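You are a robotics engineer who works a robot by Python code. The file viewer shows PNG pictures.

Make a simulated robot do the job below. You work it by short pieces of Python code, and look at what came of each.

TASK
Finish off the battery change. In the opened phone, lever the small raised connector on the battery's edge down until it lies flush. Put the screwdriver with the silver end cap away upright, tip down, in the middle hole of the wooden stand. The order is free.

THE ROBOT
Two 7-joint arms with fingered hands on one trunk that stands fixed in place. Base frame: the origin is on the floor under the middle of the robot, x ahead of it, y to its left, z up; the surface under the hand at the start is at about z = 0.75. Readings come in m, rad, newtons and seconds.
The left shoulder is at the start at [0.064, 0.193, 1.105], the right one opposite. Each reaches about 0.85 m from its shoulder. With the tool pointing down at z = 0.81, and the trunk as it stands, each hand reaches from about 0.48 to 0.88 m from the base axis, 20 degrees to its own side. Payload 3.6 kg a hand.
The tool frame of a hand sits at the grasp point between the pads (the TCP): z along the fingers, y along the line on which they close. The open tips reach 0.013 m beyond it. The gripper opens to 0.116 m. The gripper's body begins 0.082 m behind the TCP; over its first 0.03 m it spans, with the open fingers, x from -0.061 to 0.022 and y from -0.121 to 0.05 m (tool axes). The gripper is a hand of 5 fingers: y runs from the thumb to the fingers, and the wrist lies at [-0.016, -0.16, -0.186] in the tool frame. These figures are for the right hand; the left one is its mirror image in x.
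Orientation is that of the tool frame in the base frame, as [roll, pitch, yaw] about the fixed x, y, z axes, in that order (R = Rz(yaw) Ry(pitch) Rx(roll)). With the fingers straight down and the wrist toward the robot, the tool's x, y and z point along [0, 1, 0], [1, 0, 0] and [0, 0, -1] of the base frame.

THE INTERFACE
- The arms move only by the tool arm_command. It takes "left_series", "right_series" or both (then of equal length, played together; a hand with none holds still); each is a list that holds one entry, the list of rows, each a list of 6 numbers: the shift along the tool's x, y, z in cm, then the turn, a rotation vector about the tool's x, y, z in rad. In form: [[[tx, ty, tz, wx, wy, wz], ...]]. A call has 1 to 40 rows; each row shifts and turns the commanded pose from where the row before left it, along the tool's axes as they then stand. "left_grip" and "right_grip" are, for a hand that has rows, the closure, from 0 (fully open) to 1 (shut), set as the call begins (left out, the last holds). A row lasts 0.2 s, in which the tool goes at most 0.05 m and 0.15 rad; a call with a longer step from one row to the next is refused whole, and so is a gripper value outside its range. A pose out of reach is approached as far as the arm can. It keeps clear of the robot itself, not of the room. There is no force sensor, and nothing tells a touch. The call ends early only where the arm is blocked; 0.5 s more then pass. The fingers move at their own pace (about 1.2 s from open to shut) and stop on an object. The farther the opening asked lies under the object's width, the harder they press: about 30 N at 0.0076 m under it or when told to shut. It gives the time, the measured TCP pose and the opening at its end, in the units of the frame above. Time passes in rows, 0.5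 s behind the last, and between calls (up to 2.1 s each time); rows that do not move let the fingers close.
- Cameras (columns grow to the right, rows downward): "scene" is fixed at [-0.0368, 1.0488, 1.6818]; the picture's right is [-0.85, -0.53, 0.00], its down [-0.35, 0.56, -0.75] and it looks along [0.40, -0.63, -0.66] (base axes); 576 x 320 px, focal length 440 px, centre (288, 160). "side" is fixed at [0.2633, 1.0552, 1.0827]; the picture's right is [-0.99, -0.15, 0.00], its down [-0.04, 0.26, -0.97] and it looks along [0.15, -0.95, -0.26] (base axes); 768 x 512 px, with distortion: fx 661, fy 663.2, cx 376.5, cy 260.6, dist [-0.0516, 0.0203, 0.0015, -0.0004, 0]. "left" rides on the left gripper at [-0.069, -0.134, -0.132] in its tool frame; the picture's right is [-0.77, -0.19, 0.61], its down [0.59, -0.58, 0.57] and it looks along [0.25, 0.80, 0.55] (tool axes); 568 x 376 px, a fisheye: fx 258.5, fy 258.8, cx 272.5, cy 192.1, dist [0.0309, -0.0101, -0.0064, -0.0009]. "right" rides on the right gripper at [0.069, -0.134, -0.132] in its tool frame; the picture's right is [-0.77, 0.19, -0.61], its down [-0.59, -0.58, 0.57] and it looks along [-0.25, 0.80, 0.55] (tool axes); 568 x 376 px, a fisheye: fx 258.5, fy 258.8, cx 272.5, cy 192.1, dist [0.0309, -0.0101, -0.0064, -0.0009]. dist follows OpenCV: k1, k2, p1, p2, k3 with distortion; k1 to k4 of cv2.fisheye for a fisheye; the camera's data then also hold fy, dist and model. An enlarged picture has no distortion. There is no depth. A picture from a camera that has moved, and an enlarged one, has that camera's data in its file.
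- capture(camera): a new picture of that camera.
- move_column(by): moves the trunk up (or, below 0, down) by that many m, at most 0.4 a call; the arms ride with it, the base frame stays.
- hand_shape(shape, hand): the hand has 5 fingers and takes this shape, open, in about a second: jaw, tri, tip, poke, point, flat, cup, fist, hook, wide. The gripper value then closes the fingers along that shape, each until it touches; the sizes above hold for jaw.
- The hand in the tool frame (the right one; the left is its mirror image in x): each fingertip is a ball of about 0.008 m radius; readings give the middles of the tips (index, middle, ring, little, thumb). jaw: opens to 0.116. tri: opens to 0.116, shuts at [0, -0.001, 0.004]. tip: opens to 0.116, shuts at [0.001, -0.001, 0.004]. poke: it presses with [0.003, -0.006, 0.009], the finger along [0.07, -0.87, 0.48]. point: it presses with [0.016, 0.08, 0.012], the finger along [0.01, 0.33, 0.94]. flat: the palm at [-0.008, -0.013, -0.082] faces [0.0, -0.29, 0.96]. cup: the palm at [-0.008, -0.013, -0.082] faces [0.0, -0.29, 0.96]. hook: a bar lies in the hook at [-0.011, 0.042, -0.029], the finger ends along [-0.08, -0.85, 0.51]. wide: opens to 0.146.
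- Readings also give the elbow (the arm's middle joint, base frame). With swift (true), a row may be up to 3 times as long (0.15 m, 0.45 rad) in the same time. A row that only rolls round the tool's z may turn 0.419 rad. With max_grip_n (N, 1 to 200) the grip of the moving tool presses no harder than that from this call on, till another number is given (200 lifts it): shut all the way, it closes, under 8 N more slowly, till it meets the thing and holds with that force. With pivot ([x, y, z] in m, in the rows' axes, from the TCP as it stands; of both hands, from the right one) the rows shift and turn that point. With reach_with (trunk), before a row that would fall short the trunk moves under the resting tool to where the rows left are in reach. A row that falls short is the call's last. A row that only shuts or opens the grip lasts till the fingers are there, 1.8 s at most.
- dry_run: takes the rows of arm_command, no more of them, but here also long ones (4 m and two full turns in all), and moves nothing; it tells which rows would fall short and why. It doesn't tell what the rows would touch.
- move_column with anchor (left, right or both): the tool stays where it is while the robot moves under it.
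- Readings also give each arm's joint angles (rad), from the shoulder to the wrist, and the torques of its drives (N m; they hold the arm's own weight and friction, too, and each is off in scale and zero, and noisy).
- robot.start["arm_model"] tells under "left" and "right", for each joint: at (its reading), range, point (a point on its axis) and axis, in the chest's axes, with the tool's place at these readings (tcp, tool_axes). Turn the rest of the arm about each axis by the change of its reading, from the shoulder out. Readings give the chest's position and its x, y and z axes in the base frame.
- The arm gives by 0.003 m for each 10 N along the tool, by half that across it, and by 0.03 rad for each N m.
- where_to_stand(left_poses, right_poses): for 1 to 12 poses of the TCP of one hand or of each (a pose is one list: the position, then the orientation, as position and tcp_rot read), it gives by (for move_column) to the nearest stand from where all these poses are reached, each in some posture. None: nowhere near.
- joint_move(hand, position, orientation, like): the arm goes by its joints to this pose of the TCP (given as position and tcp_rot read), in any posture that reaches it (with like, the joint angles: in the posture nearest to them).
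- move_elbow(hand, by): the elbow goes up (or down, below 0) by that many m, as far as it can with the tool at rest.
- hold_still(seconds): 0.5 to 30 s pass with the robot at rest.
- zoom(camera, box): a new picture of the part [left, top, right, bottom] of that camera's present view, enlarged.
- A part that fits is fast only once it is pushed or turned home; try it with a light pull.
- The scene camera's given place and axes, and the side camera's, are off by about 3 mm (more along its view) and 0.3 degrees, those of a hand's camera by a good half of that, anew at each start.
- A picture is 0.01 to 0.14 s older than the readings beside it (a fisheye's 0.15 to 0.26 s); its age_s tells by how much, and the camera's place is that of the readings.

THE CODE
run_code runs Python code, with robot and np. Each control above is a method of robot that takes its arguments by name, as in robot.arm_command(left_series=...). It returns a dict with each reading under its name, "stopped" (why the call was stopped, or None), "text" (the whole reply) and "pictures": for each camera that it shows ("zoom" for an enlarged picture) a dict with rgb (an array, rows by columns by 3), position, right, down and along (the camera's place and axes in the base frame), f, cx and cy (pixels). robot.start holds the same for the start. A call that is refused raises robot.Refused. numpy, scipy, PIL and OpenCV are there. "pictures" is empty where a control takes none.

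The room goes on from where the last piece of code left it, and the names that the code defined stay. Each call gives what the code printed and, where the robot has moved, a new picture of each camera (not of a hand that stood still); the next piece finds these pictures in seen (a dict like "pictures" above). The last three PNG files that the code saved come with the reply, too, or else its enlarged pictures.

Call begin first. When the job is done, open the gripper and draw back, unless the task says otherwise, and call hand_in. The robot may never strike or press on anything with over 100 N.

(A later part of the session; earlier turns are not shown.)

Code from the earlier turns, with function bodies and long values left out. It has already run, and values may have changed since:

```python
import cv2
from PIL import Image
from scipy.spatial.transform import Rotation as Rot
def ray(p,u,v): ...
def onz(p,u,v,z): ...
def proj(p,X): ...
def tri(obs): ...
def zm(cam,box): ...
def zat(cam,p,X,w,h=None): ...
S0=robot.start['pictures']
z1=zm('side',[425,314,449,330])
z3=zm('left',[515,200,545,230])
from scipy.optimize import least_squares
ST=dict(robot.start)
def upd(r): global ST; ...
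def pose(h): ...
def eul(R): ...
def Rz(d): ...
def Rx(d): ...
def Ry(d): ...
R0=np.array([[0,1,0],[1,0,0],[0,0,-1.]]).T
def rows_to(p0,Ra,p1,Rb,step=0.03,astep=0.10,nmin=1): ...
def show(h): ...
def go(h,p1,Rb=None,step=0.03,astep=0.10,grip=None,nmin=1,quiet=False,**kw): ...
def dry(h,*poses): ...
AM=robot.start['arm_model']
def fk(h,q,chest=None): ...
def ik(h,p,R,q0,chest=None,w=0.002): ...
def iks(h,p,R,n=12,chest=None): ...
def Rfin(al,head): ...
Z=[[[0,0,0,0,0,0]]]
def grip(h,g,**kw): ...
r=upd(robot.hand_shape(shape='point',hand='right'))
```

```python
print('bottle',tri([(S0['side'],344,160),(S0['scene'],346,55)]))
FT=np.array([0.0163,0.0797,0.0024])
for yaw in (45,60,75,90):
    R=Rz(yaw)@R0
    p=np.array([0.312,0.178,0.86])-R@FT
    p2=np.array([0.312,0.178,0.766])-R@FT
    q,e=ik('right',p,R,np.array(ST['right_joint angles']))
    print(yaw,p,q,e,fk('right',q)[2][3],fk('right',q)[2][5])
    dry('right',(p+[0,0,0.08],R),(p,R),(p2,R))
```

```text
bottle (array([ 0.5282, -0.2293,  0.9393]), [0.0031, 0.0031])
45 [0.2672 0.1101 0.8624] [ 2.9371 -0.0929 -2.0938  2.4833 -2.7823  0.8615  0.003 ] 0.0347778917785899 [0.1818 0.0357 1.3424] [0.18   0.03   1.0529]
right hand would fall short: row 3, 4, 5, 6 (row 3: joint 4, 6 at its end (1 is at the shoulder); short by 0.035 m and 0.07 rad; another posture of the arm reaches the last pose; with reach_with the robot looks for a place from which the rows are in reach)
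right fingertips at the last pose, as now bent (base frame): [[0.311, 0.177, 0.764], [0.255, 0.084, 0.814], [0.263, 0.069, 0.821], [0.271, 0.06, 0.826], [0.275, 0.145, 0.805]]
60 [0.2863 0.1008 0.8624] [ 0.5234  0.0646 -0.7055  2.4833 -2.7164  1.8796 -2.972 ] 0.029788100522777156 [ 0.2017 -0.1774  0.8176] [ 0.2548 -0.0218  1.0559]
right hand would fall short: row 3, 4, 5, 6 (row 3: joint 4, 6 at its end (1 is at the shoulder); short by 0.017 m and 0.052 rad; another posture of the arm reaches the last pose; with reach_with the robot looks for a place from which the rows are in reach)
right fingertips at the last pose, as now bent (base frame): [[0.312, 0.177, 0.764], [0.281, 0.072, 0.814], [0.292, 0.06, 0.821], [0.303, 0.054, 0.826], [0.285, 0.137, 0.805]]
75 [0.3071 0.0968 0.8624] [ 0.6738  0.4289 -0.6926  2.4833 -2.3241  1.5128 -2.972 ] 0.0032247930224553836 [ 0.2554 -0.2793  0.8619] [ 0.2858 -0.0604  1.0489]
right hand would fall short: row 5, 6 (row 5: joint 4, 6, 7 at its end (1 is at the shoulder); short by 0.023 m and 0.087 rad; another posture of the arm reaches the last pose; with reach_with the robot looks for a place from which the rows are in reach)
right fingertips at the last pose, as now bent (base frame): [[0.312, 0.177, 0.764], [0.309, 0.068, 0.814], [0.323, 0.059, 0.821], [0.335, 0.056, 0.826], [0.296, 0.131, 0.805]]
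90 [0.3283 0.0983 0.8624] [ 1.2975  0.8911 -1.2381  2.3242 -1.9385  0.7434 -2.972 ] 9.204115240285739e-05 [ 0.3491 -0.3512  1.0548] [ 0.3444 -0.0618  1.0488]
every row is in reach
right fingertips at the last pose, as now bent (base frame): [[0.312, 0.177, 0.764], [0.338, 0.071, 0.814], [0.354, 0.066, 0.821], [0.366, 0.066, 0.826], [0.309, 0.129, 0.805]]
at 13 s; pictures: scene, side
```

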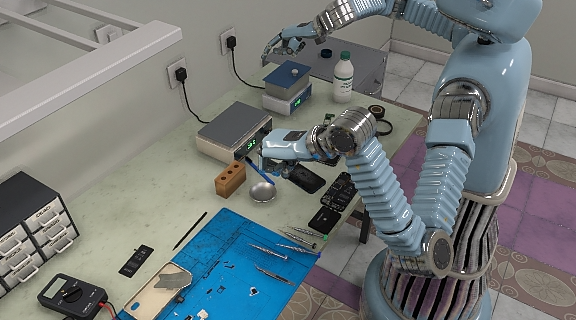

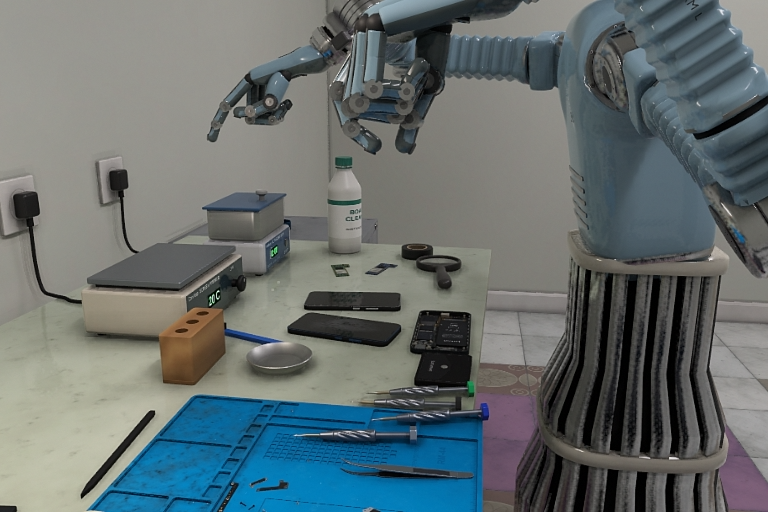

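```python
for yaw in (70,80,90,100):
    R=Rz(yaw)@R0
    for z in (0.766,0.90):
        p=np.array([0.312,0.178,z])-R@FT
        for q0 in ([1.2,0.9,-1.2,2.2,1.2,-0.7,0.17],[1.5,0.9,-1.6,2.2,1.2,-0.5,0.17],[0.8,0.8,-0.8,2.2,1.0,-1.0,0.17]):
            q,e=ik('right',p,R,np.array(q0))
            print(yaw,z,q,round(e,4),fk('right',q)[2][3])
```

```text
70 0.766 [ 0.7819  0.705  -1.2004  2.4128  0.4469 -1.0485  0.5193] 0.0001 [ 0.2698 -0.3441  0.909 ]
70 0.766 [ 0.9516  0.754  -1.3625  2.4161  0.3823 -0.9755  0.7153] 0.0001 [ 0.3035 -0.3446  0.9473]
70 0.766 [ 0.582   0.6049 -1.0131  2.4068  0.4988 -1.1561  0.2832] 0.0 [ 0.2224 -0.3308  0.8646]
70 0.9 [ 0.6098  0.0077 -0.4805  2.4833  0.6905 -1.9771  0.0307] 0.0172 [ 0.2271 -0.1598  0.8312]
70 0.9 [ 0.61    0.0078 -0.4807  2.4833  0.6905 -1.9771  0.031 ] 0.0172 [ 0.2271 -0.1598  0.8312]
70 0.9 [ 0.6095  0.0075 -0.4804  2.4833  0.6904 -1.9771  0.0303] 0.0172 [ 0.227  -0.1598  0.8311]
80 0.766 [ 0.9238  0.7793 -1.2384  2.3146  0.7073 -0.8435  0.3248] 0.0 [ 0.298  -0.3531  0.9484]
80 0.766 [ 1.0876  0.8181 -1.4083  2.3173  0.624  -0.7396  0.5109] 0.0001 [ 0.3244 -0.3506  0.9872]
80 0.766 [ 0.7046  0.6774 -1.012   2.3083  0.7718 -1.0126  0.0936] 0.0 [ 0.2546 -0.3429  0.8949]
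80 0.9 [ 1.1653  0.8028 -0.9698  2.4833  1.0488 -1.0806  0.4641] 0.0003 [ 0.3434 -0.3407  1.0155]
80 0.9 [ 1.2305  0.8405 -1.0368  2.4833  1.044  -1.0151  0.5051] 0.0007 [ 0.3481 -0.3445  1.0359]
80 0.9 [ 1.02    0.6913 -0.8202  2.4788  1.0509 -1.2446  0.3626] 0.0 [ 0.3288 -0.3249  0.9667]
90 0.766 [ 1.0936  0.8132 -1.3339  2.1896  1.0234 -0.6622  0.0453] 0.0 [ 0.327  -0.3486  0.9897]
90 0.766 [ 1.2868  0.8367 -1.5463  2.1912  0.9307 -0.5027  0.2404] 0.0 [ 0.3511 -0.3395  1.0361]
90 0.766 [ 0.8085  0.6985 -1.0182  2.1821  1.0588 -0.9354 -0.1772] 0.0 [ 0.28   -0.3414  0.917 ]
90 0.9 [ 1.3524  0.9079 -1.1442  2.3499  1.3162 -0.8049  0.1813] 0.0 [ 0.3531 -0.3507  1.0742]
90 0.9 [ 1.6395  0.9761 -1.462   2.355   1.2947 -0.543   0.2958] 0.0 [ 0.3589 -0.3444  1.1495]
90 0.9 [ 1.0515  0.7164 -0.807   2.3386  1.2801 -1.1517  0.0639] 0.0 [ 0.333  -0.3291  0.9785]
100 0.766 [ 1.1474  0.7779 -1.3189  2.0416  1.4147 -0.6645 -0.401 ] 0.0 [ 0.3394 -0.335   0.9978]
100 0.766 [ 1.4074  0.8029 -1.62    2.0436  1.4856 -0.4035 -0.338 ] 0.0001 [ 0.3675 -0.3206  1.0623]
100 0.766 [ 0.8485  0.6433 -0.9658  2.0331  1.3101 -1.0005 -0.4976] 0.0 [ 0.2927 -0.3241  0.9176]
100 0.9 [ 1.3276  0.8539 -1.0878  2.1906  1.6033 -0.8549 -0.2258] 0.0 [ 0.3576 -0.3393  1.0619]
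100 0.9 [ 1.5518  0.9277 -1.3485  2.196   1.7077 -0.6293 -0.2531] 0.0001 [ 0.3636 -0.3389  1.1242]
100 0.9 [ 1.064   0.664  -0.7704  2.1799  1.4758 -1.1908 -0.2392] 0.0 [ 0.3389 -0.3144  0.9748]
at 13 s; pictures: none, as the robot has not moved
```

```python
go('right',[0.58,0.02,1.08])
Rp=Rz(90)@R0
ph=np.array([0.36,0.16,1.03])-Rp@FT
qh,e=ik('right',ph,Rp,np.array([1.35,0.9,-1.14,2.35,1.3,-0.8,0.18]));print(ph,qh,e)
q0=np.array(ST['right_joint angles'])
for s in np.linspace(0,1,11):
    a,B,pts=fk('right',q0+(qh-q0)*s);print(round(s,1),a,a+B@FT,pts[3],pts[5])
```

```text
right p [0.5794 0.0199 1.079 ] x [-0.0002  1.      0.    ] y [ 1.      0.0002 -0.0006] z [-0.0006 -0.     -1.    ] w 0.1079 
 q [1.775, 0.754, -0.986, 1.871, -2.164, 1.733, -1.78] elbow [0.3855, -0.2744, 1.1826] 
 tq [17.63, 3.61, 5.91, -1.44, -1.31, -0.2, -0.28] stopped None
[0.3763 0.0803 1.0324] [ 1.5171  0.9716 -0.8552  2.156   1.8123 -1.0118 -0.0383] 2.878326027214987e-05
0.0 [0.5784 0.0193 1.0782] [0.658  0.0356 1.0757] [ 0.3855 -0.2726  1.1825] [0.4184 0.0029 1.2647]
0.1 [0.4944 0.0944 1.0489] [0.5662 0.125  1.0259] [ 0.3838 -0.2812  1.177 ] [ 0.4173 -0.006   1.2602]
0.2 [0.3998 0.151  1.0742] [0.4563 0.1936 1.0339] [ 0.3818 -0.2897  1.1716] [ 0.4158 -0.0147  1.2556]
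0.3 [0.333  0.184  1.1459] [0.3678 0.2363 1.0941] [ 0.3795 -0.2981  1.1663] [ 0.414  -0.0234  1.251 ]
0.4 [0.3189 0.1957 1.2337] [0.3285 0.2558 1.1796] [ 0.3768 -0.3064  1.1612] [ 0.4118 -0.0319  1.2464]
0.5 [0.3581 0.1935 1.2994] [0.3439 0.2593 1.2536] [ 0.3739 -0.3146  1.1562] [ 0.4094 -0.0403  1.2418]
0.6 [0.426  0.1846 1.3137] [0.3957 0.2544 1.2848] [ 0.3706 -0.3227  1.1513] [ 0.4066 -0.0486  1.2371]
0.7 [0.4853 0.1726 1.2697] [0.4503 0.2454 1.2601] [ 0.367  -0.3307  1.1467] [ 0.4035 -0.0566  1.2325]
0.8 [0.5025 0.1553 1.1852] [0.4731 0.231  1.1891] [ 0.3631 -0.3385  1.1422] [ 0.4001 -0.0645  1.2279]
0.9 [0.4629 0.1266 1.0942] [0.4427 0.2052 1.1005] [ 0.3589 -0.3463  1.1379] [ 0.3964 -0.0722  1.2233]
1.0 [0.3763 0.0803 1.0324] [0.36 0.16 1.03] [ 0.3545 -0.3539  1.1338] [ 0.3924 -0.0798  1.2188]
at 14 s; pictures: scene, right, side
```

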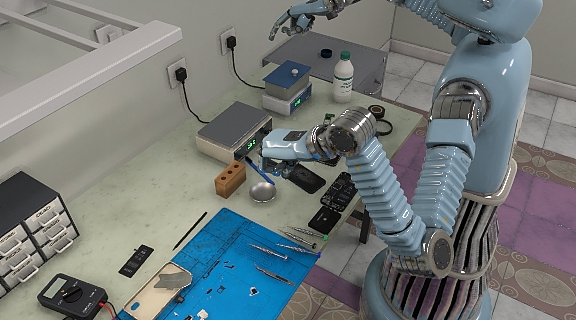

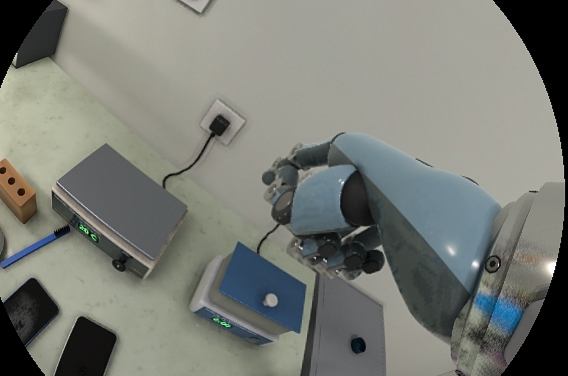

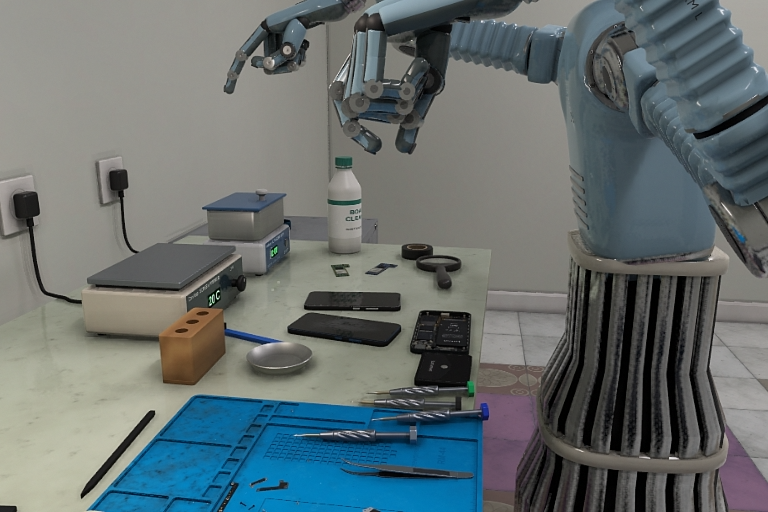

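```python
print(ST['right_fingertips'],ST['right_shape'])
try:
    r=upd(robot.joint_move(hand='right',position=ph.tolist(),orientation=eul(Rp),like=qh.tolist()));show('right');print(r['text'])
except robot.Refused as e: print('refused',e)
```

```text
[[0.0158, 0.0765, 0.0039], [-0.0098, -0.027, -0.0533], [-0.0258, -0.0311, -0.0602], [-0.0382, -0.032, -0.0658], [0.0178, 0.03, -0.0363]] point
right p [0.376  0.0806 1.0322] x [-1.      0.0006  0.002 ] y [ 0.0006  1.     -0.0016] z [-0.002  -0.0016 -1.    ] w 0.1079 
 q [1.532, 0.979, -0.873, 2.155, 1.822, -0.998, -0.04] elbow [0.3544, -0.3524, 1.1382] 
 tq [13.87, 3.84, 5.64, -0.99, 0.07, 1.46, -0.22] stopped None
clock: 18.9
left_position: [0.3418, 0.4801, 1.034]
left_tcp_rot: [3.141, 0.002, 1.57]
left_width: 0.0114
left_shape: tip
left_fingertips: [[-0.001, 0.0145, 0.0052], [0.0094, -0.0217, -0.0408], [0.0256, -0.0272, -0.0515], [0.037, -0.0296, -0.0593], [-0.0018, -0.0134, 0.0039]]
left_joint angles: [-0.182, 1.065, 1.262, 2.117, 1.48, -1.703, 0.044]
left_joint torques: [0.51, 11.76, 4.98, 1.92, 0.04, 1.34, 0.03]
left_elbow: [0.0173, 0.4785, 0.9887]
right_position: [0.376, 0.0806, 1.0322]
right_tcp_rot: [-3.14, -0.002, 3.141]
right_width: 0.1079
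right_shape: point
right_fingertips: [[0.0158, 0.0765, 0.0039], [-0.0098, -0.027, -0.0533], [-0.0258, -0.0311, -0.0602], [-0.0382, -0.032, -0.0658], [0.0178, 0.03, -0.0363]]
right_joint angles: [1.532, 0.979, -0.873, 2.155, 1.822, -0.998, -0.04]
right_joint torques: [13.87, 3.84, 5.64, -0.99, 0.07, 1.46, -0.22]
right_elbow: [0.3544, -0.3524, 1.1382]
trunk travel left (down, up): [-0.3, 0.462]
chest position: [0.049, 0.0003, 1.1069]
chest axes: [[0.9869, -0.0001, -0.1613], [0.0, 1.0, -0.0003], [0.1613, 0.0003, 0.9869]]
at 19 s; pictures: scene, right, side
```

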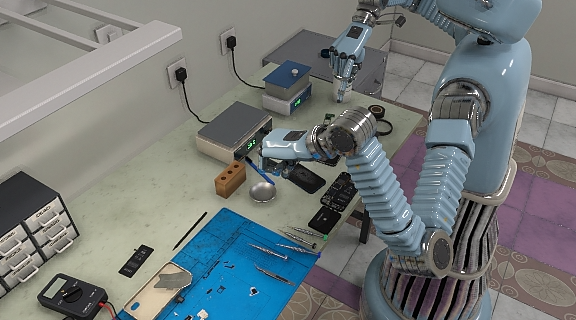

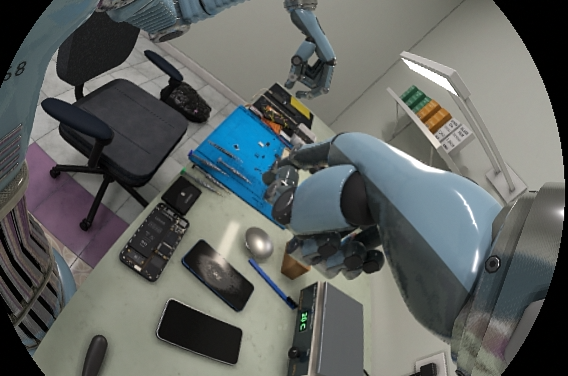

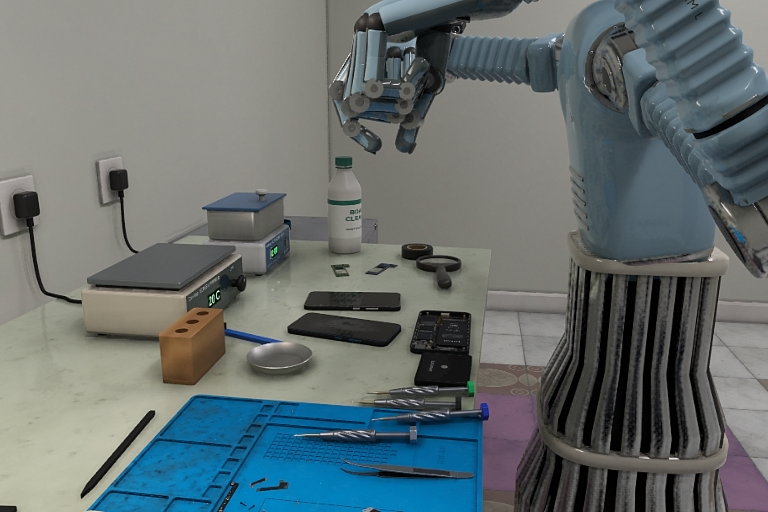

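```python
C0=np.array([0.314,0.179,0.761])
def zc(cam,X,w):
    p=robot.capture(camera=cam)['pictures'][cam]
    return zat(cam,p,X,w,w if cam in('left','right') else None)
a1=zc('right',C0,26)
r=go('right',[0.385,0.16,0.84],Rp,step=0.03)
a2=zc('right',C0,36)
a2b=zc('right',C0,16)
```

```text
right p [0.3837 0.1595 0.8418] x [-1.     -0.0016 -0.005 ] y [-0.0016  1.      0.0004] z [ 0.005   0.0004 -1.    ] w 0.1079 
 q [1.285, 0.649, -1.196, 1.998, 1.274, -0.789, -0.012] elbow [0.3708, -0.2868, 1.0205] 
 tq [14.51, 2.33, 6.02, 2.49, -0.05, 1.43, -0.18] stopped None
at 21 s; pictures: scene, right, side, 042_zoom.png, 045_zoom.png, 047_zoom.png
```

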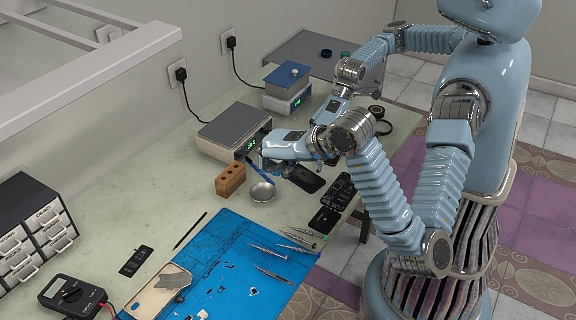

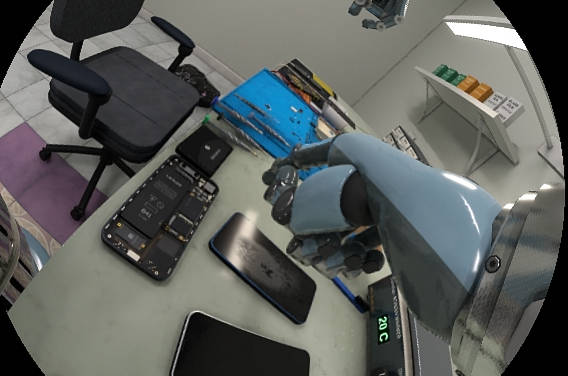

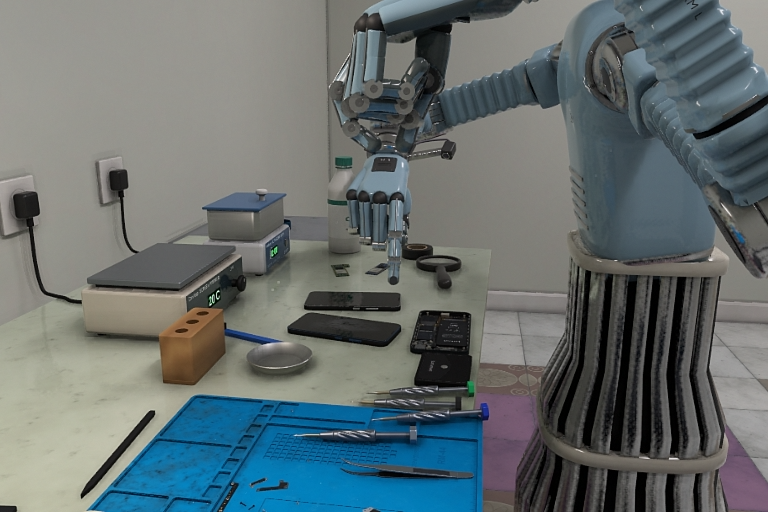

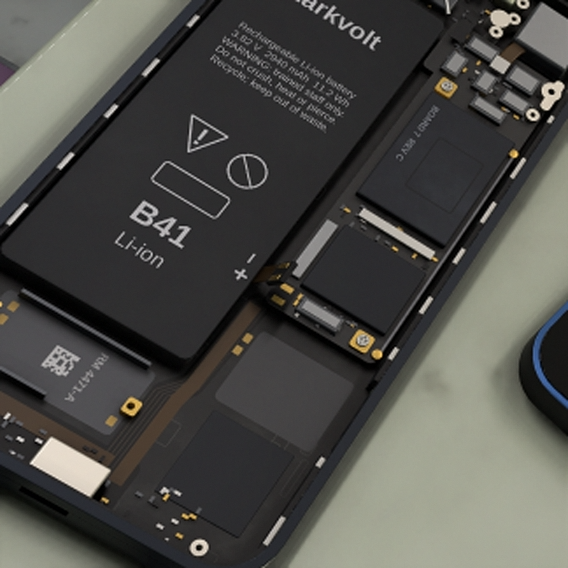

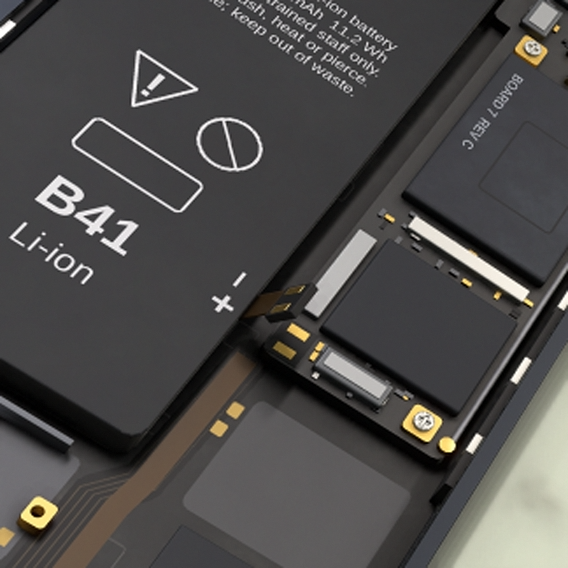

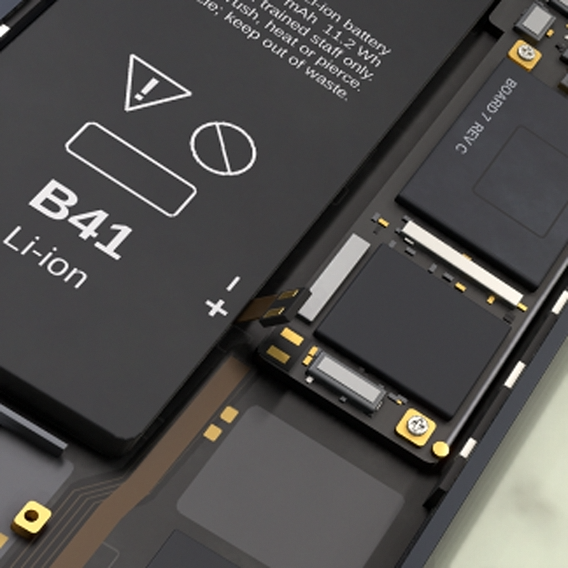

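```python
def crop(p,c,w,s=8,gain=2.0,grid=True):
    l,t=int(c[0]-w/2),int(c[1]-w/2)
    a=np.asarray(Image.fromarray(p['rgb']).crop((l,t,l+w,t+w)).resize((w*s,w*s),Image.BICUBIC)).astype(float)
    a=np.clip(255*(a/255)**(1/gain),0,255).astype(np.uint8).copy()
    if grid:
        for k in range(w):
            if (l+k)%10==0: x=int((k+.5)*s);cv2.line(a,(x,0),(x,8),(255,255,0),1);cv2.putText(a,str(l+k),(x-12,20),0,0.35,(255,255,0),1)
            if (t+k)%10==0: y=int((k+.5)*s);cv2.line(a,(0,y),(8,y),(255,255,0),1);cv2.putText(a,str(t+k),(10,y+4),0,0.35,(255,255,0),1)
    return a
def save(name,*ims):
    h=max(i.shape[0] for i in ims)
    Image.fromarray(np.hstack([np.pad(i,((0,h-i.shape[0]),(0,0),(0,0))) for i in ims])).save(name)
save('c1.png',crop(a2,(280,318),100,6,1.6),crop(a1,(275,283),75,8,1.6))
save('c2.png',crop(z1,(390,280),120,5,1.8),crop(z3,(378,272),75,8,1.8))
for n,A,B in [('screw',(362.5,340),(422.5,421)),('plus',(240,273),(222,302)),('pad1',(286.5,288),(297,331)),('pad2',(278.5,301),(285,349)),('goldsq',(131,407),(37,513)),('screw2',(446,85),(532,48))]:
    print(n,tri([(a1,*A),(a2,*B)]))
```

```text
screw (array([0.3346, 0.1849, 0.7441]), [0.0011, 0.0011])
plus (array([0.3075, 0.1887, 0.7365]), [0.001, 0.001])
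pad1 (array([0.3166, 0.1897, 0.7384]), [0.001, 0.001])
pad2 (array([0.3168, 0.1857, 0.7399]), [0.0009, 0.0009])
goldsq (array([0.3062, 0.1632, 0.7198]), [0.0007, 0.0007])
screw2 (array([0.3183, 0.2471, 0.7427]), [0.0012, 0.0012])
at 21 s; pictures: c1.png, c2.png
```

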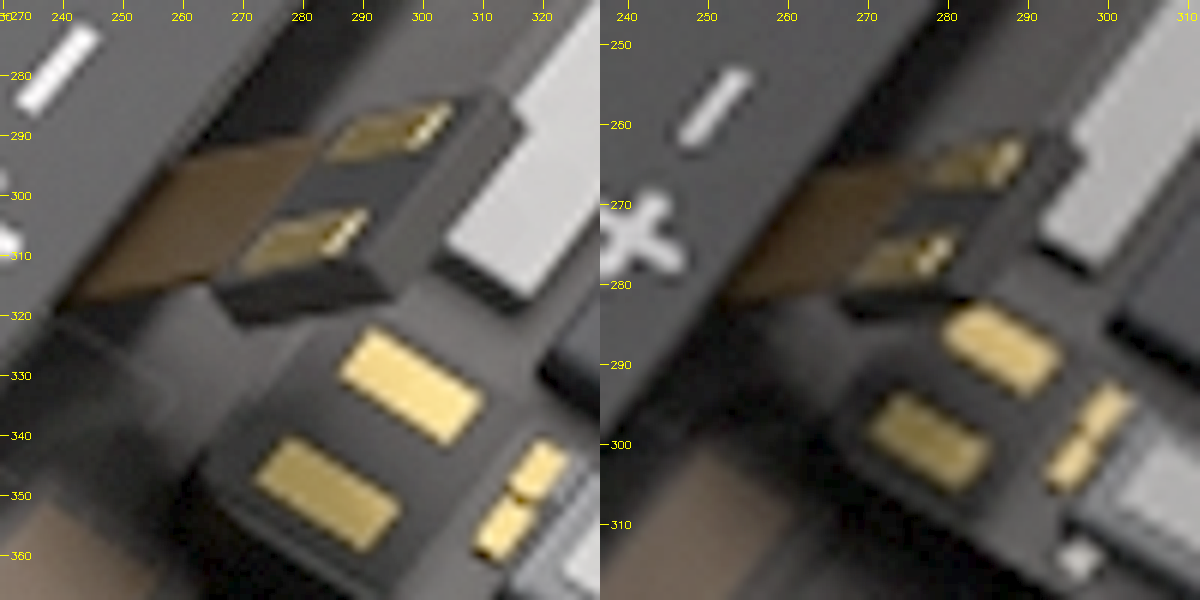

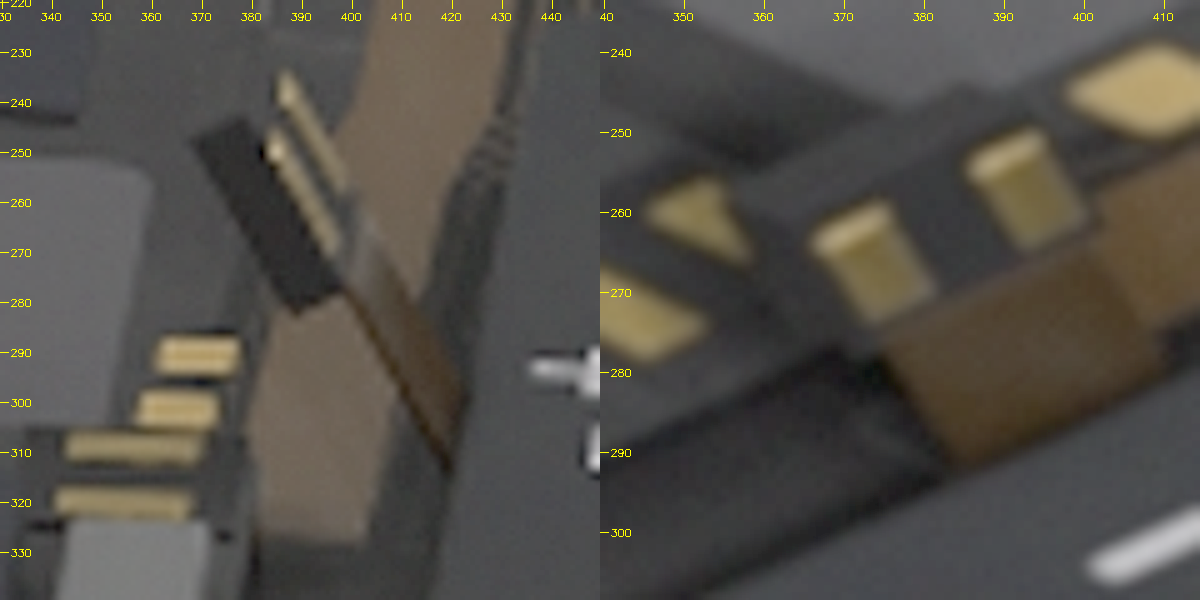

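```python
F={'screw':[(422.5,421),(222,203),(166,295),(222,175)],'plus':[(222,302),(432,289),(451,295),(354,217)],
 'goldtipA':[(301.5,288),(371,261.5),(384.5,249.5),None],'goldtipB':[(287,305.5),(390,252.5),(387,237),None],
 'hingeA':[(258,296),(384,292.5),(420,314),None],'hingeB':[(239,319),(410,281),(423,300),None],
 'pad1':[(297,331),(341,272),(354,320),None]}
for n,v in F.items():
    print(n,'R+L',tri([(a2,*v[0]),(z3,*v[1])]),'R+S',tri([(a2,*v[0]),(z1,*v[2])]),'all',tri([(a2,*v[0]),(z3,*v[1]),(z1,*v[2])])[0])
def ftip(h,i=0):
    p,R=pose(h);return p+R@np.array(ST[h+'_fingertips'][i])
FT=np.array(ST['right_fingertips'][0])
def gof(X,**k):
    return go('right',np.array(X)-Rp@FT,Rp,**k)
gof([0.311,0.179,0.80],step=0.02);print(ftip('right'))
s1=zc('side',[0.311,0.179,0.78],90)
l1=zc('left',[0.311,0.179,0.78],50)
```

```text
screw R+L (array([0.3359, 0.1774, 0.7551]), [0.0012, 0.0012]) R+S (array([0.3334, 0.1769, 0.755 ]), [0.0013, 0.0013]) all [0.3346 0.1774 0.7553]
plus R+L (array([0.31  , 0.1757, 0.756 ]), [0.0009, 0.0009]) R+S (array([0.3075, 0.1755, 0.7558]), [0.0017, 0.0017]) all [0.3086 0.1758 0.7561]
goldtipA R+L (array([0.3159, 0.1789, 0.7615]), [0.0009, 0.0009]) R+S (array([0.3135, 0.1788, 0.7612]), [0.0016, 0.0016]) all [0.3146 0.179  0.7615]
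goldtipB R+L (array([0.3159, 0.176 , 0.7615]), [0.001, 0.001]) R+S (array([0.3134, 0.1757, 0.7613]), [0.0016, 0.0016]) all [0.3145 0.176  0.7616]
hingeA R+L (array([0.3126, 0.1795, 0.7551]), [0.0009, 0.0009]) R+S (array([0.3101, 0.1791, 0.7551]), [0.0017, 0.0017]) all [0.3112 0.1795 0.7554]
hingeB R+L (array([0.3126, 0.1756, 0.7552]), [0.0009, 0.0009]) R+S (array([0.3101, 0.1753, 0.7551]), [0.0017, 0.0017]) all [0.3111 0.1757 0.7554]
pad1 R+L (array([0.3184, 0.179 , 0.7542]), [0.0009, 0.0009]) R+S (array([0.316 , 0.1787, 0.7541]), [0.0015, 0.0015]) all [0.3171 0.1791 0.7544]
right p [0.3283 0.103  0.8034] x [-1.      0.0006 -0.    ] y [0.0006 1.     0.0006] z [ 0.      0.0006 -1.    ] w 0.1079 
 q [1.105, 0.806, -1.232, 2.244, 1.075, -0.764, 0.07] elbow [0.3331, -0.3472, 0.9935] 
 tq [13.22, 2.36, 4.95, 3.57, 0.01, 1.39, -0.28] stopped None
[0.3125 0.1795 0.7995]
at 22 s; pictures: scene, right, side, 051_zoom.png, 053_zoom.png
```

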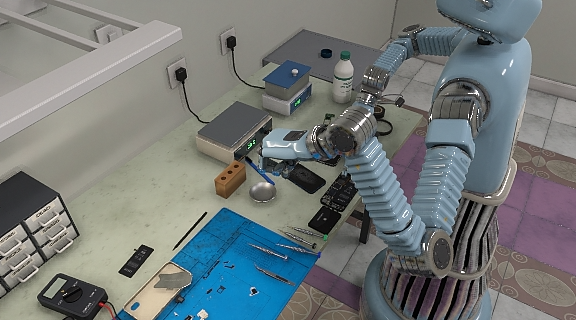

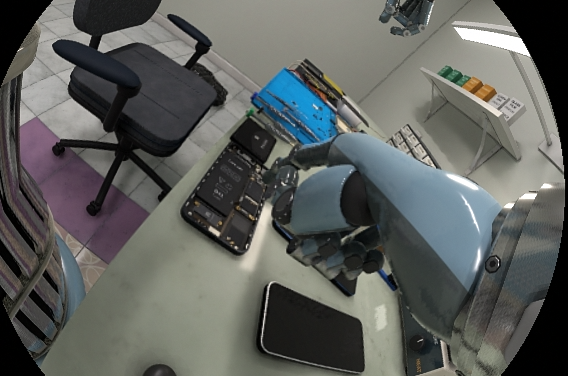

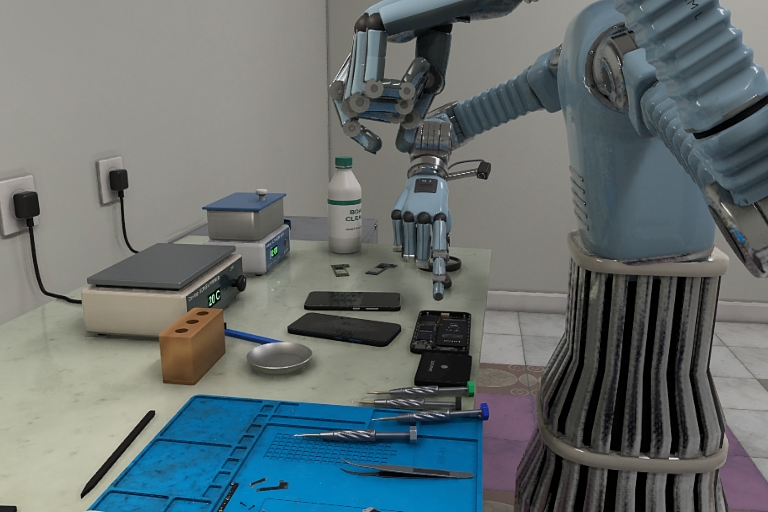

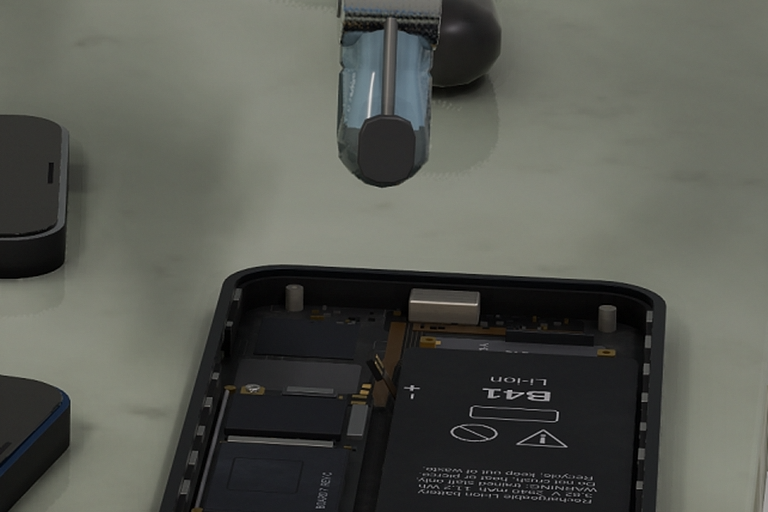

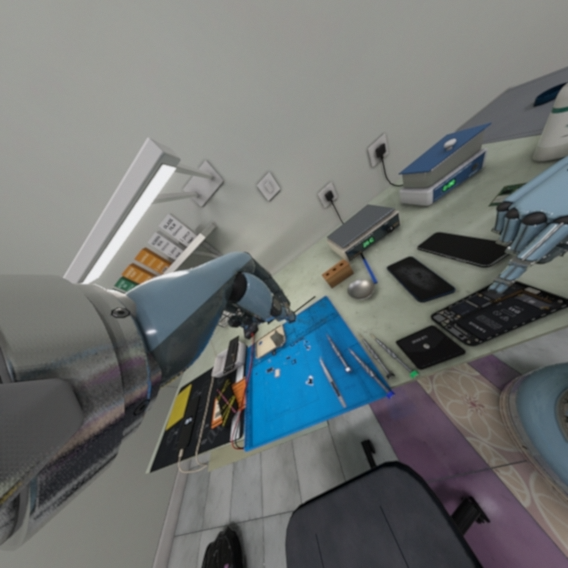

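```python
X=ftip('right');print(X,proj(s1,X),s1['f'])
l1=zm('left',[512,185,548,221]);print(proj(l1,X),l1['f'])
r1=zc('right',(X+C0)/2,60);print(proj(r1,X),r1['f'])
```

```text
[0.3125 0.1795 0.7995] [376.2235 141.5946] 5629.1
[417.9822 267.2386] 1190.6
[376.6496 189.273 ] 2118.9
at 22 s; pictures: 055_zoom.png, 057_zoom.png
```

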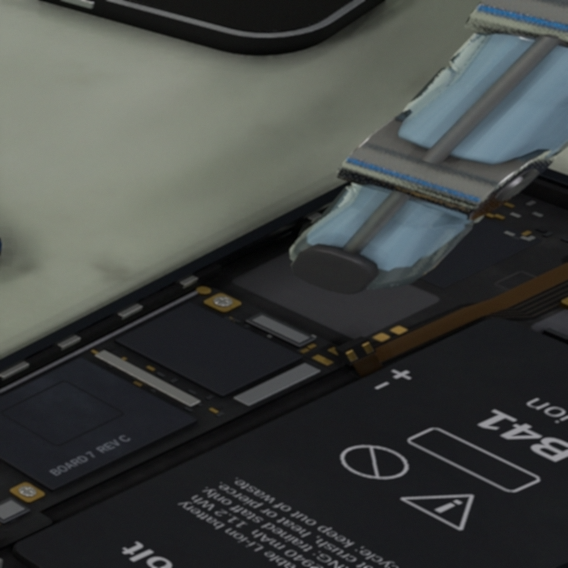

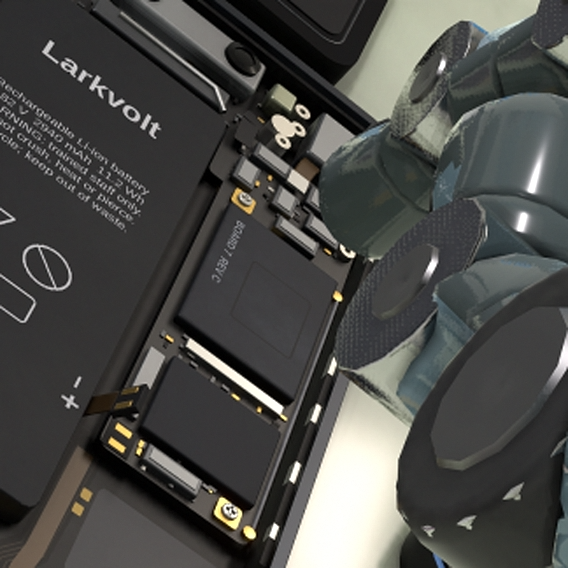

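```python
print('finger R+S',tri([(r1,383,195),(s1,384,141)]),'R+L',tri([(r1,383,195),(l1,372,254)]),'L+S',tri([(s1,384,141),(l1,372,254)]))
print('screw R+S',tri([(r1,230,511),(s1,253,387)]),'R+L',tri([(r1,230,511),(l1,221,300)]),'L+S',tri([(s1,253,387),(l1,221,300)]))
print('plus R+S',tri([(r1,70,400),(s1,413,388)]),'R+L',tri([(r1,70,400),(l1,401,375)]),'L+S',tri([(s1,413,388),(l1,401,375)]))
r=upd(robot.hand_shape(shape='tri',hand='left'))
for yaw in(-60,-85):
  for P in([0.40,0.42,0.92],[0.42,0.40,0.92]):
    R=Rz(yaw)@R0
    q,e=ik('left',np.array(P),R,np.array(ST['left_joint angles']));print(yaw,P,q,e,fk('left',q)[2][3])
    dry('left',(P,R))
```

```text
finger R+S (array([0.3124, 0.1786, 0.7997]), [0.0011, 0.0011]) R+L (array([0.3159, 0.1809, 0.7992]), [0.002, 0.002]) L+S (array([0.314 , 0.1827, 0.8017]), [0.003, 0.003])
screw R+S (array([0.33 , 0.171, 0.752]), [0.0026, 0.0026]) R+L (array([0.333 , 0.1745, 0.7493]), [0.0045, 0.0045]) L+S (array([0.3338, 0.1777, 0.7559]), [0.0019, 0.0019])
plus R+S (array([0.3037, 0.1691, 0.7529]), [0.0024, 0.0024]) R+L (array([0.3063, 0.1727, 0.7502]), [0.0043, 0.0043]) L+S (array([0.3074, 0.1761, 0.7565]), [0.0017, 0.0017])
-60 [0.4, 0.42, 0.92] [ 0.2356  0.9604  0.7444  1.6191  1.7    -1.9244 -0.9683] 4.5632767703017164e-05 [0.1233 0.4558 0.9417]
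every row is in reach
left fingertips at the last pose, as now bent (base frame): [[0.425, 0.357, 0.917], [0.441, 0.366, 0.917], [0.409, 0.455, 0.973], [0.418, 0.462, 0.982], [0.367, 0.477, 0.918]]
-60 [0.42, 0.4, 0.92] [ 0.2876  0.9462  0.6803  1.6429  1.6751 -1.8891 -0.9239] 4.501657513683076e-05 [0.1378 0.4512 0.9392]
every row is in reach
left fingertips at the last pose, as now bent (base frame): [[0.445, 0.337, 0.917], [0.461, 0.346, 0.917], [0.429, 0.435, 0.973], [0.438, 0.443, 0.982], [0.387, 0.457, 0.918]]
-85 [0.4, 0.42, 0.92] [ 0.3464  1.2011  0.3689  1.3326  1.9625 -1.9771 -1.3842] 0.00011486801296882115 [0.1492 0.4807 1.0071]
every row is in reach
left fingertips at the last pose, as now bent (base frame): [[0.397, 0.352, 0.917], [0.415, 0.354, 0.917], [0.424, 0.448, 0.973], [0.434, 0.451, 0.982], [0.394, 0.486, 0.918]]
-85 [0.42, 0.4, 0.92] [ 0.4318  1.1478  0.3388  1.3489  1.91   -1.9771 -1.3268] 0.00010884281328493313 [0.1693 0.4715 0.9972]
every row is in reach
left fingertips at the last pose, as now bent (base frame): [[0.417, 0.332, 0.917], [0.435, 0.334, 0.917], [0.444, 0.428, 0.973], [0.454, 0.431, 0.982], [0.414, 0.466, 0.918]]
at 23 s; pictures: scene, left, side
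```

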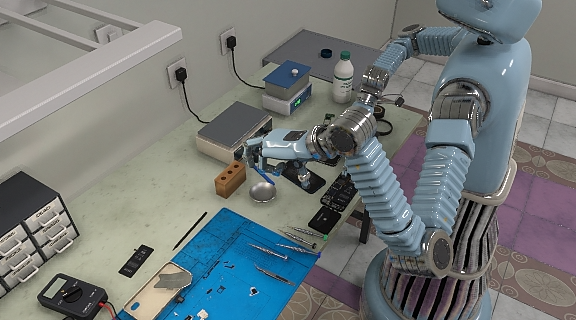

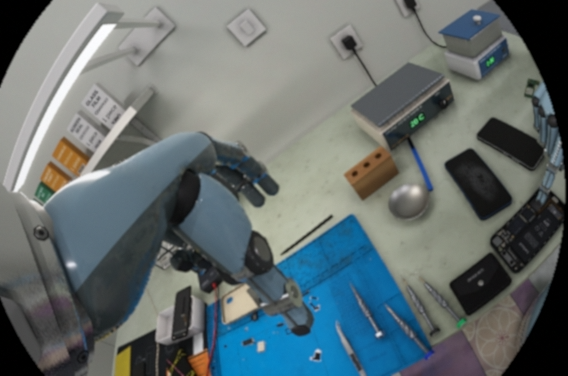

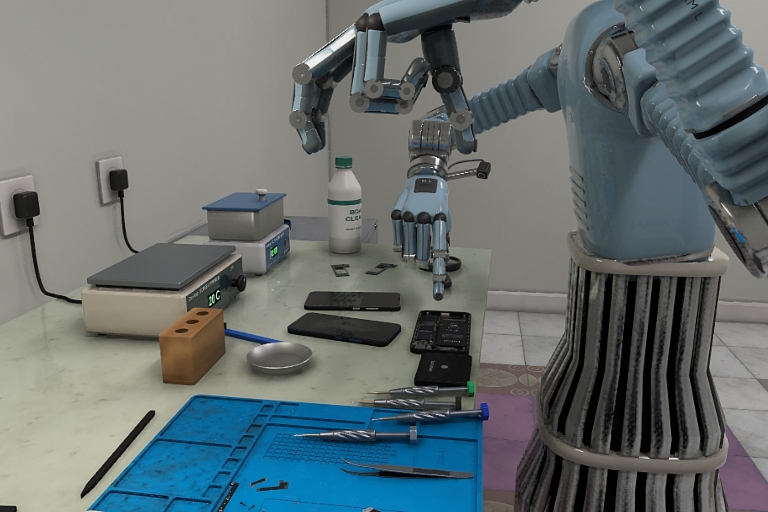

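```python
print(proj(r1,[0.3346,0.1774,0.7553]),proj(r1,[0.3086,0.1758,0.7561]))
gof([0.309,0.177,0.779],step=0.008);X=ftip('right');print(X)
C0=np.array([0.3125,0.1775,0.759])
s2=zc('side',(X+C0)/2,60);r2=zc('right',(X+C0)/2,44);l2=zm('left',[514,190,546,222])
for p in(s2,r2,l2):print(proj(p,X),proj(p,[0.3086,0.1758,0.7561]),p['f'])
```

```text
[301.1472 494.247 ] [145.7283 385.5871]
right p [0.3247 0.1004 0.7816] x [-1.     -0.0006  0.002 ] y [-0.0006  1.     -0.0016] z [-0.002  -0.0016 -1.    ] w 0.1079 
 q [1.063, 0.801, -1.26, 2.222, 1.037, -0.738, 0.044] elbow [0.3244, -0.3494, 0.9809] 
 tq [12.39, 1.94, 4.86, 3.86, -0.1, 1.38, -0.26] stopped None
[0.3088 0.1769 0.7776]
[403.624  180.9493] [401.6565 362.6323] 8443.6
[316.7634 235.4321] [210.6241 340.987 ] 2118.9
[457.3581 309.1488] [430.5514 364.2557] 1335.1
at 24 s; pictures: scene, right, side, 066_zoom.png, 068_zoom.png, 069_zoom.png
```

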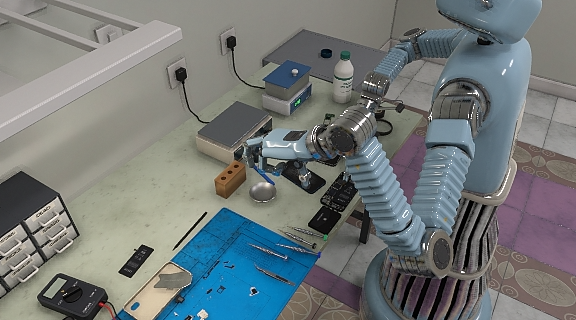

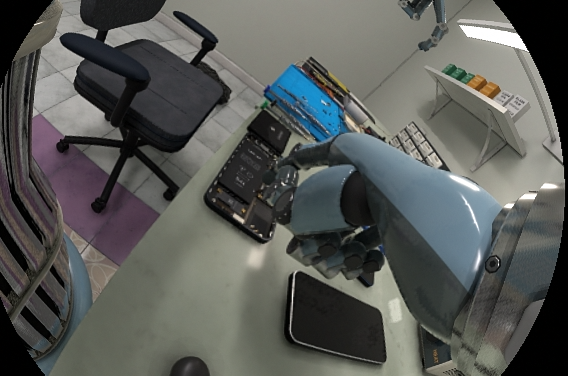

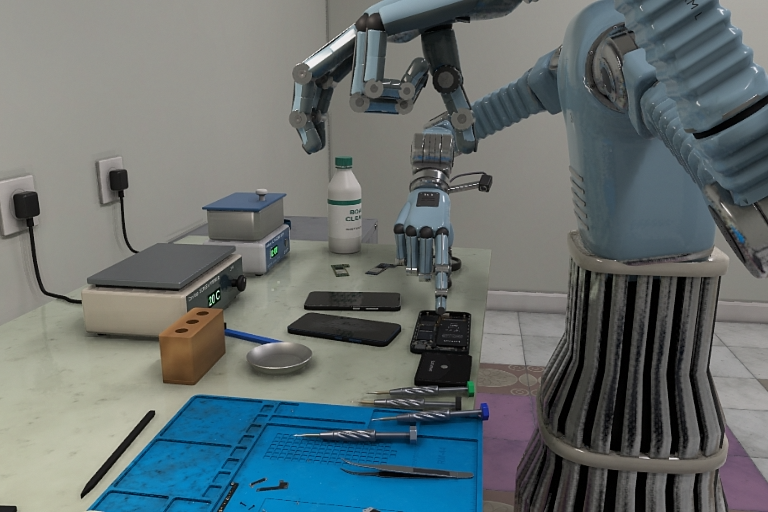

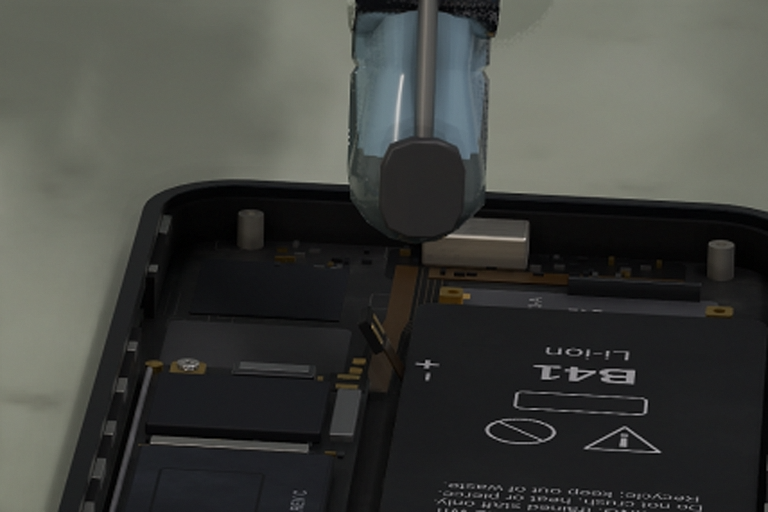

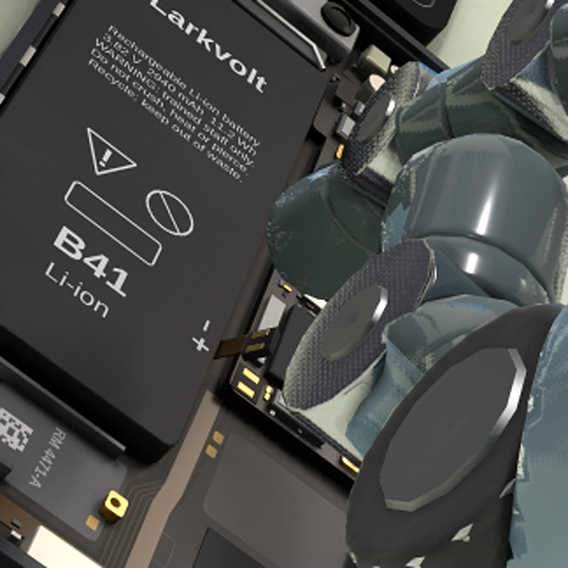

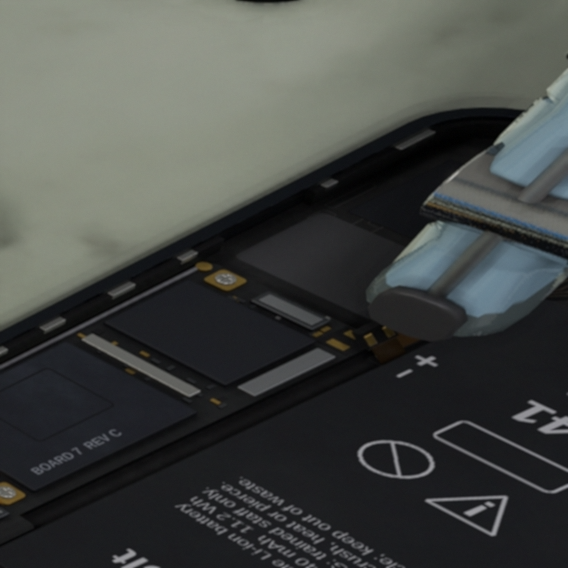

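```python
def rest(t=0.6): return upd(robot.hold_still(seconds=t))
rest(1.0);X=ftip('right');print(X,ST['right_fingertips'][0]);show('right')
s2=zc('side',(X+C0)/2,60);r2=zc('right',(X+C0)/2,44);l2=zm('left',[514,190,546,222])
for p in(s2,r2,l2):print(proj(p,X),proj(p,[0.3086,0.1758,0.7561]),p['f'])
def mark(p,pts,rad=0.0075):
    a=np.clip(255*(p['rgb']/255.)**(1/1.4),0,255).astype(np.uint8).copy()
    for X in pts:
        d=np.array(X)-p['position'];d/=np.linalg.norm(d);e1=np.cross(d,[0,0,1]);e1/=np.linalg.norm(e1);e2=np.cross(d,e1)
        c=np.array([proj(p,X+rad*(np.cos(t)*e1+np.sin(t)*e2)) for t in np.linspace(0,2*np.pi,40)])
        cv2.polylines(a,[np.round(c).astype(np.int32)],True,(255,0,0),1)
    return a
save('c1.png',mark(s2,[X]));save('c2.png',mark(r2,[X]),mark(l2,[X]))
```

```text
[0.3088 0.1768 0.7778] [0.0158, 0.0765, 0.0039]
right p [0.3247 0.1003 0.7818] x [-1.     -0.0006  0.002 ] y [-0.0006  1.     -0.0016] z [-0.002  -0.0016 -1.    ] w 0.1079 
 q [1.063, 0.801, -1.26, 2.224, 1.037, -0.738, 0.044] elbow [0.3248, -0.3503, 0.9836] 
 tq [12.39, 2.32, 5.22, 3.82, -0.04, 1.45, -0.29] stopped None
[403.7243 178.921 ] [401.6565 362.6323] 8443.6
[317.0743 235.0056] [210.1646 341.0157] 2118.9
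[457.5195 307.9089] [429.7627 363.8882] 1335.1
at 25 s; pictures: scene, side, c1.png, c2.png
```

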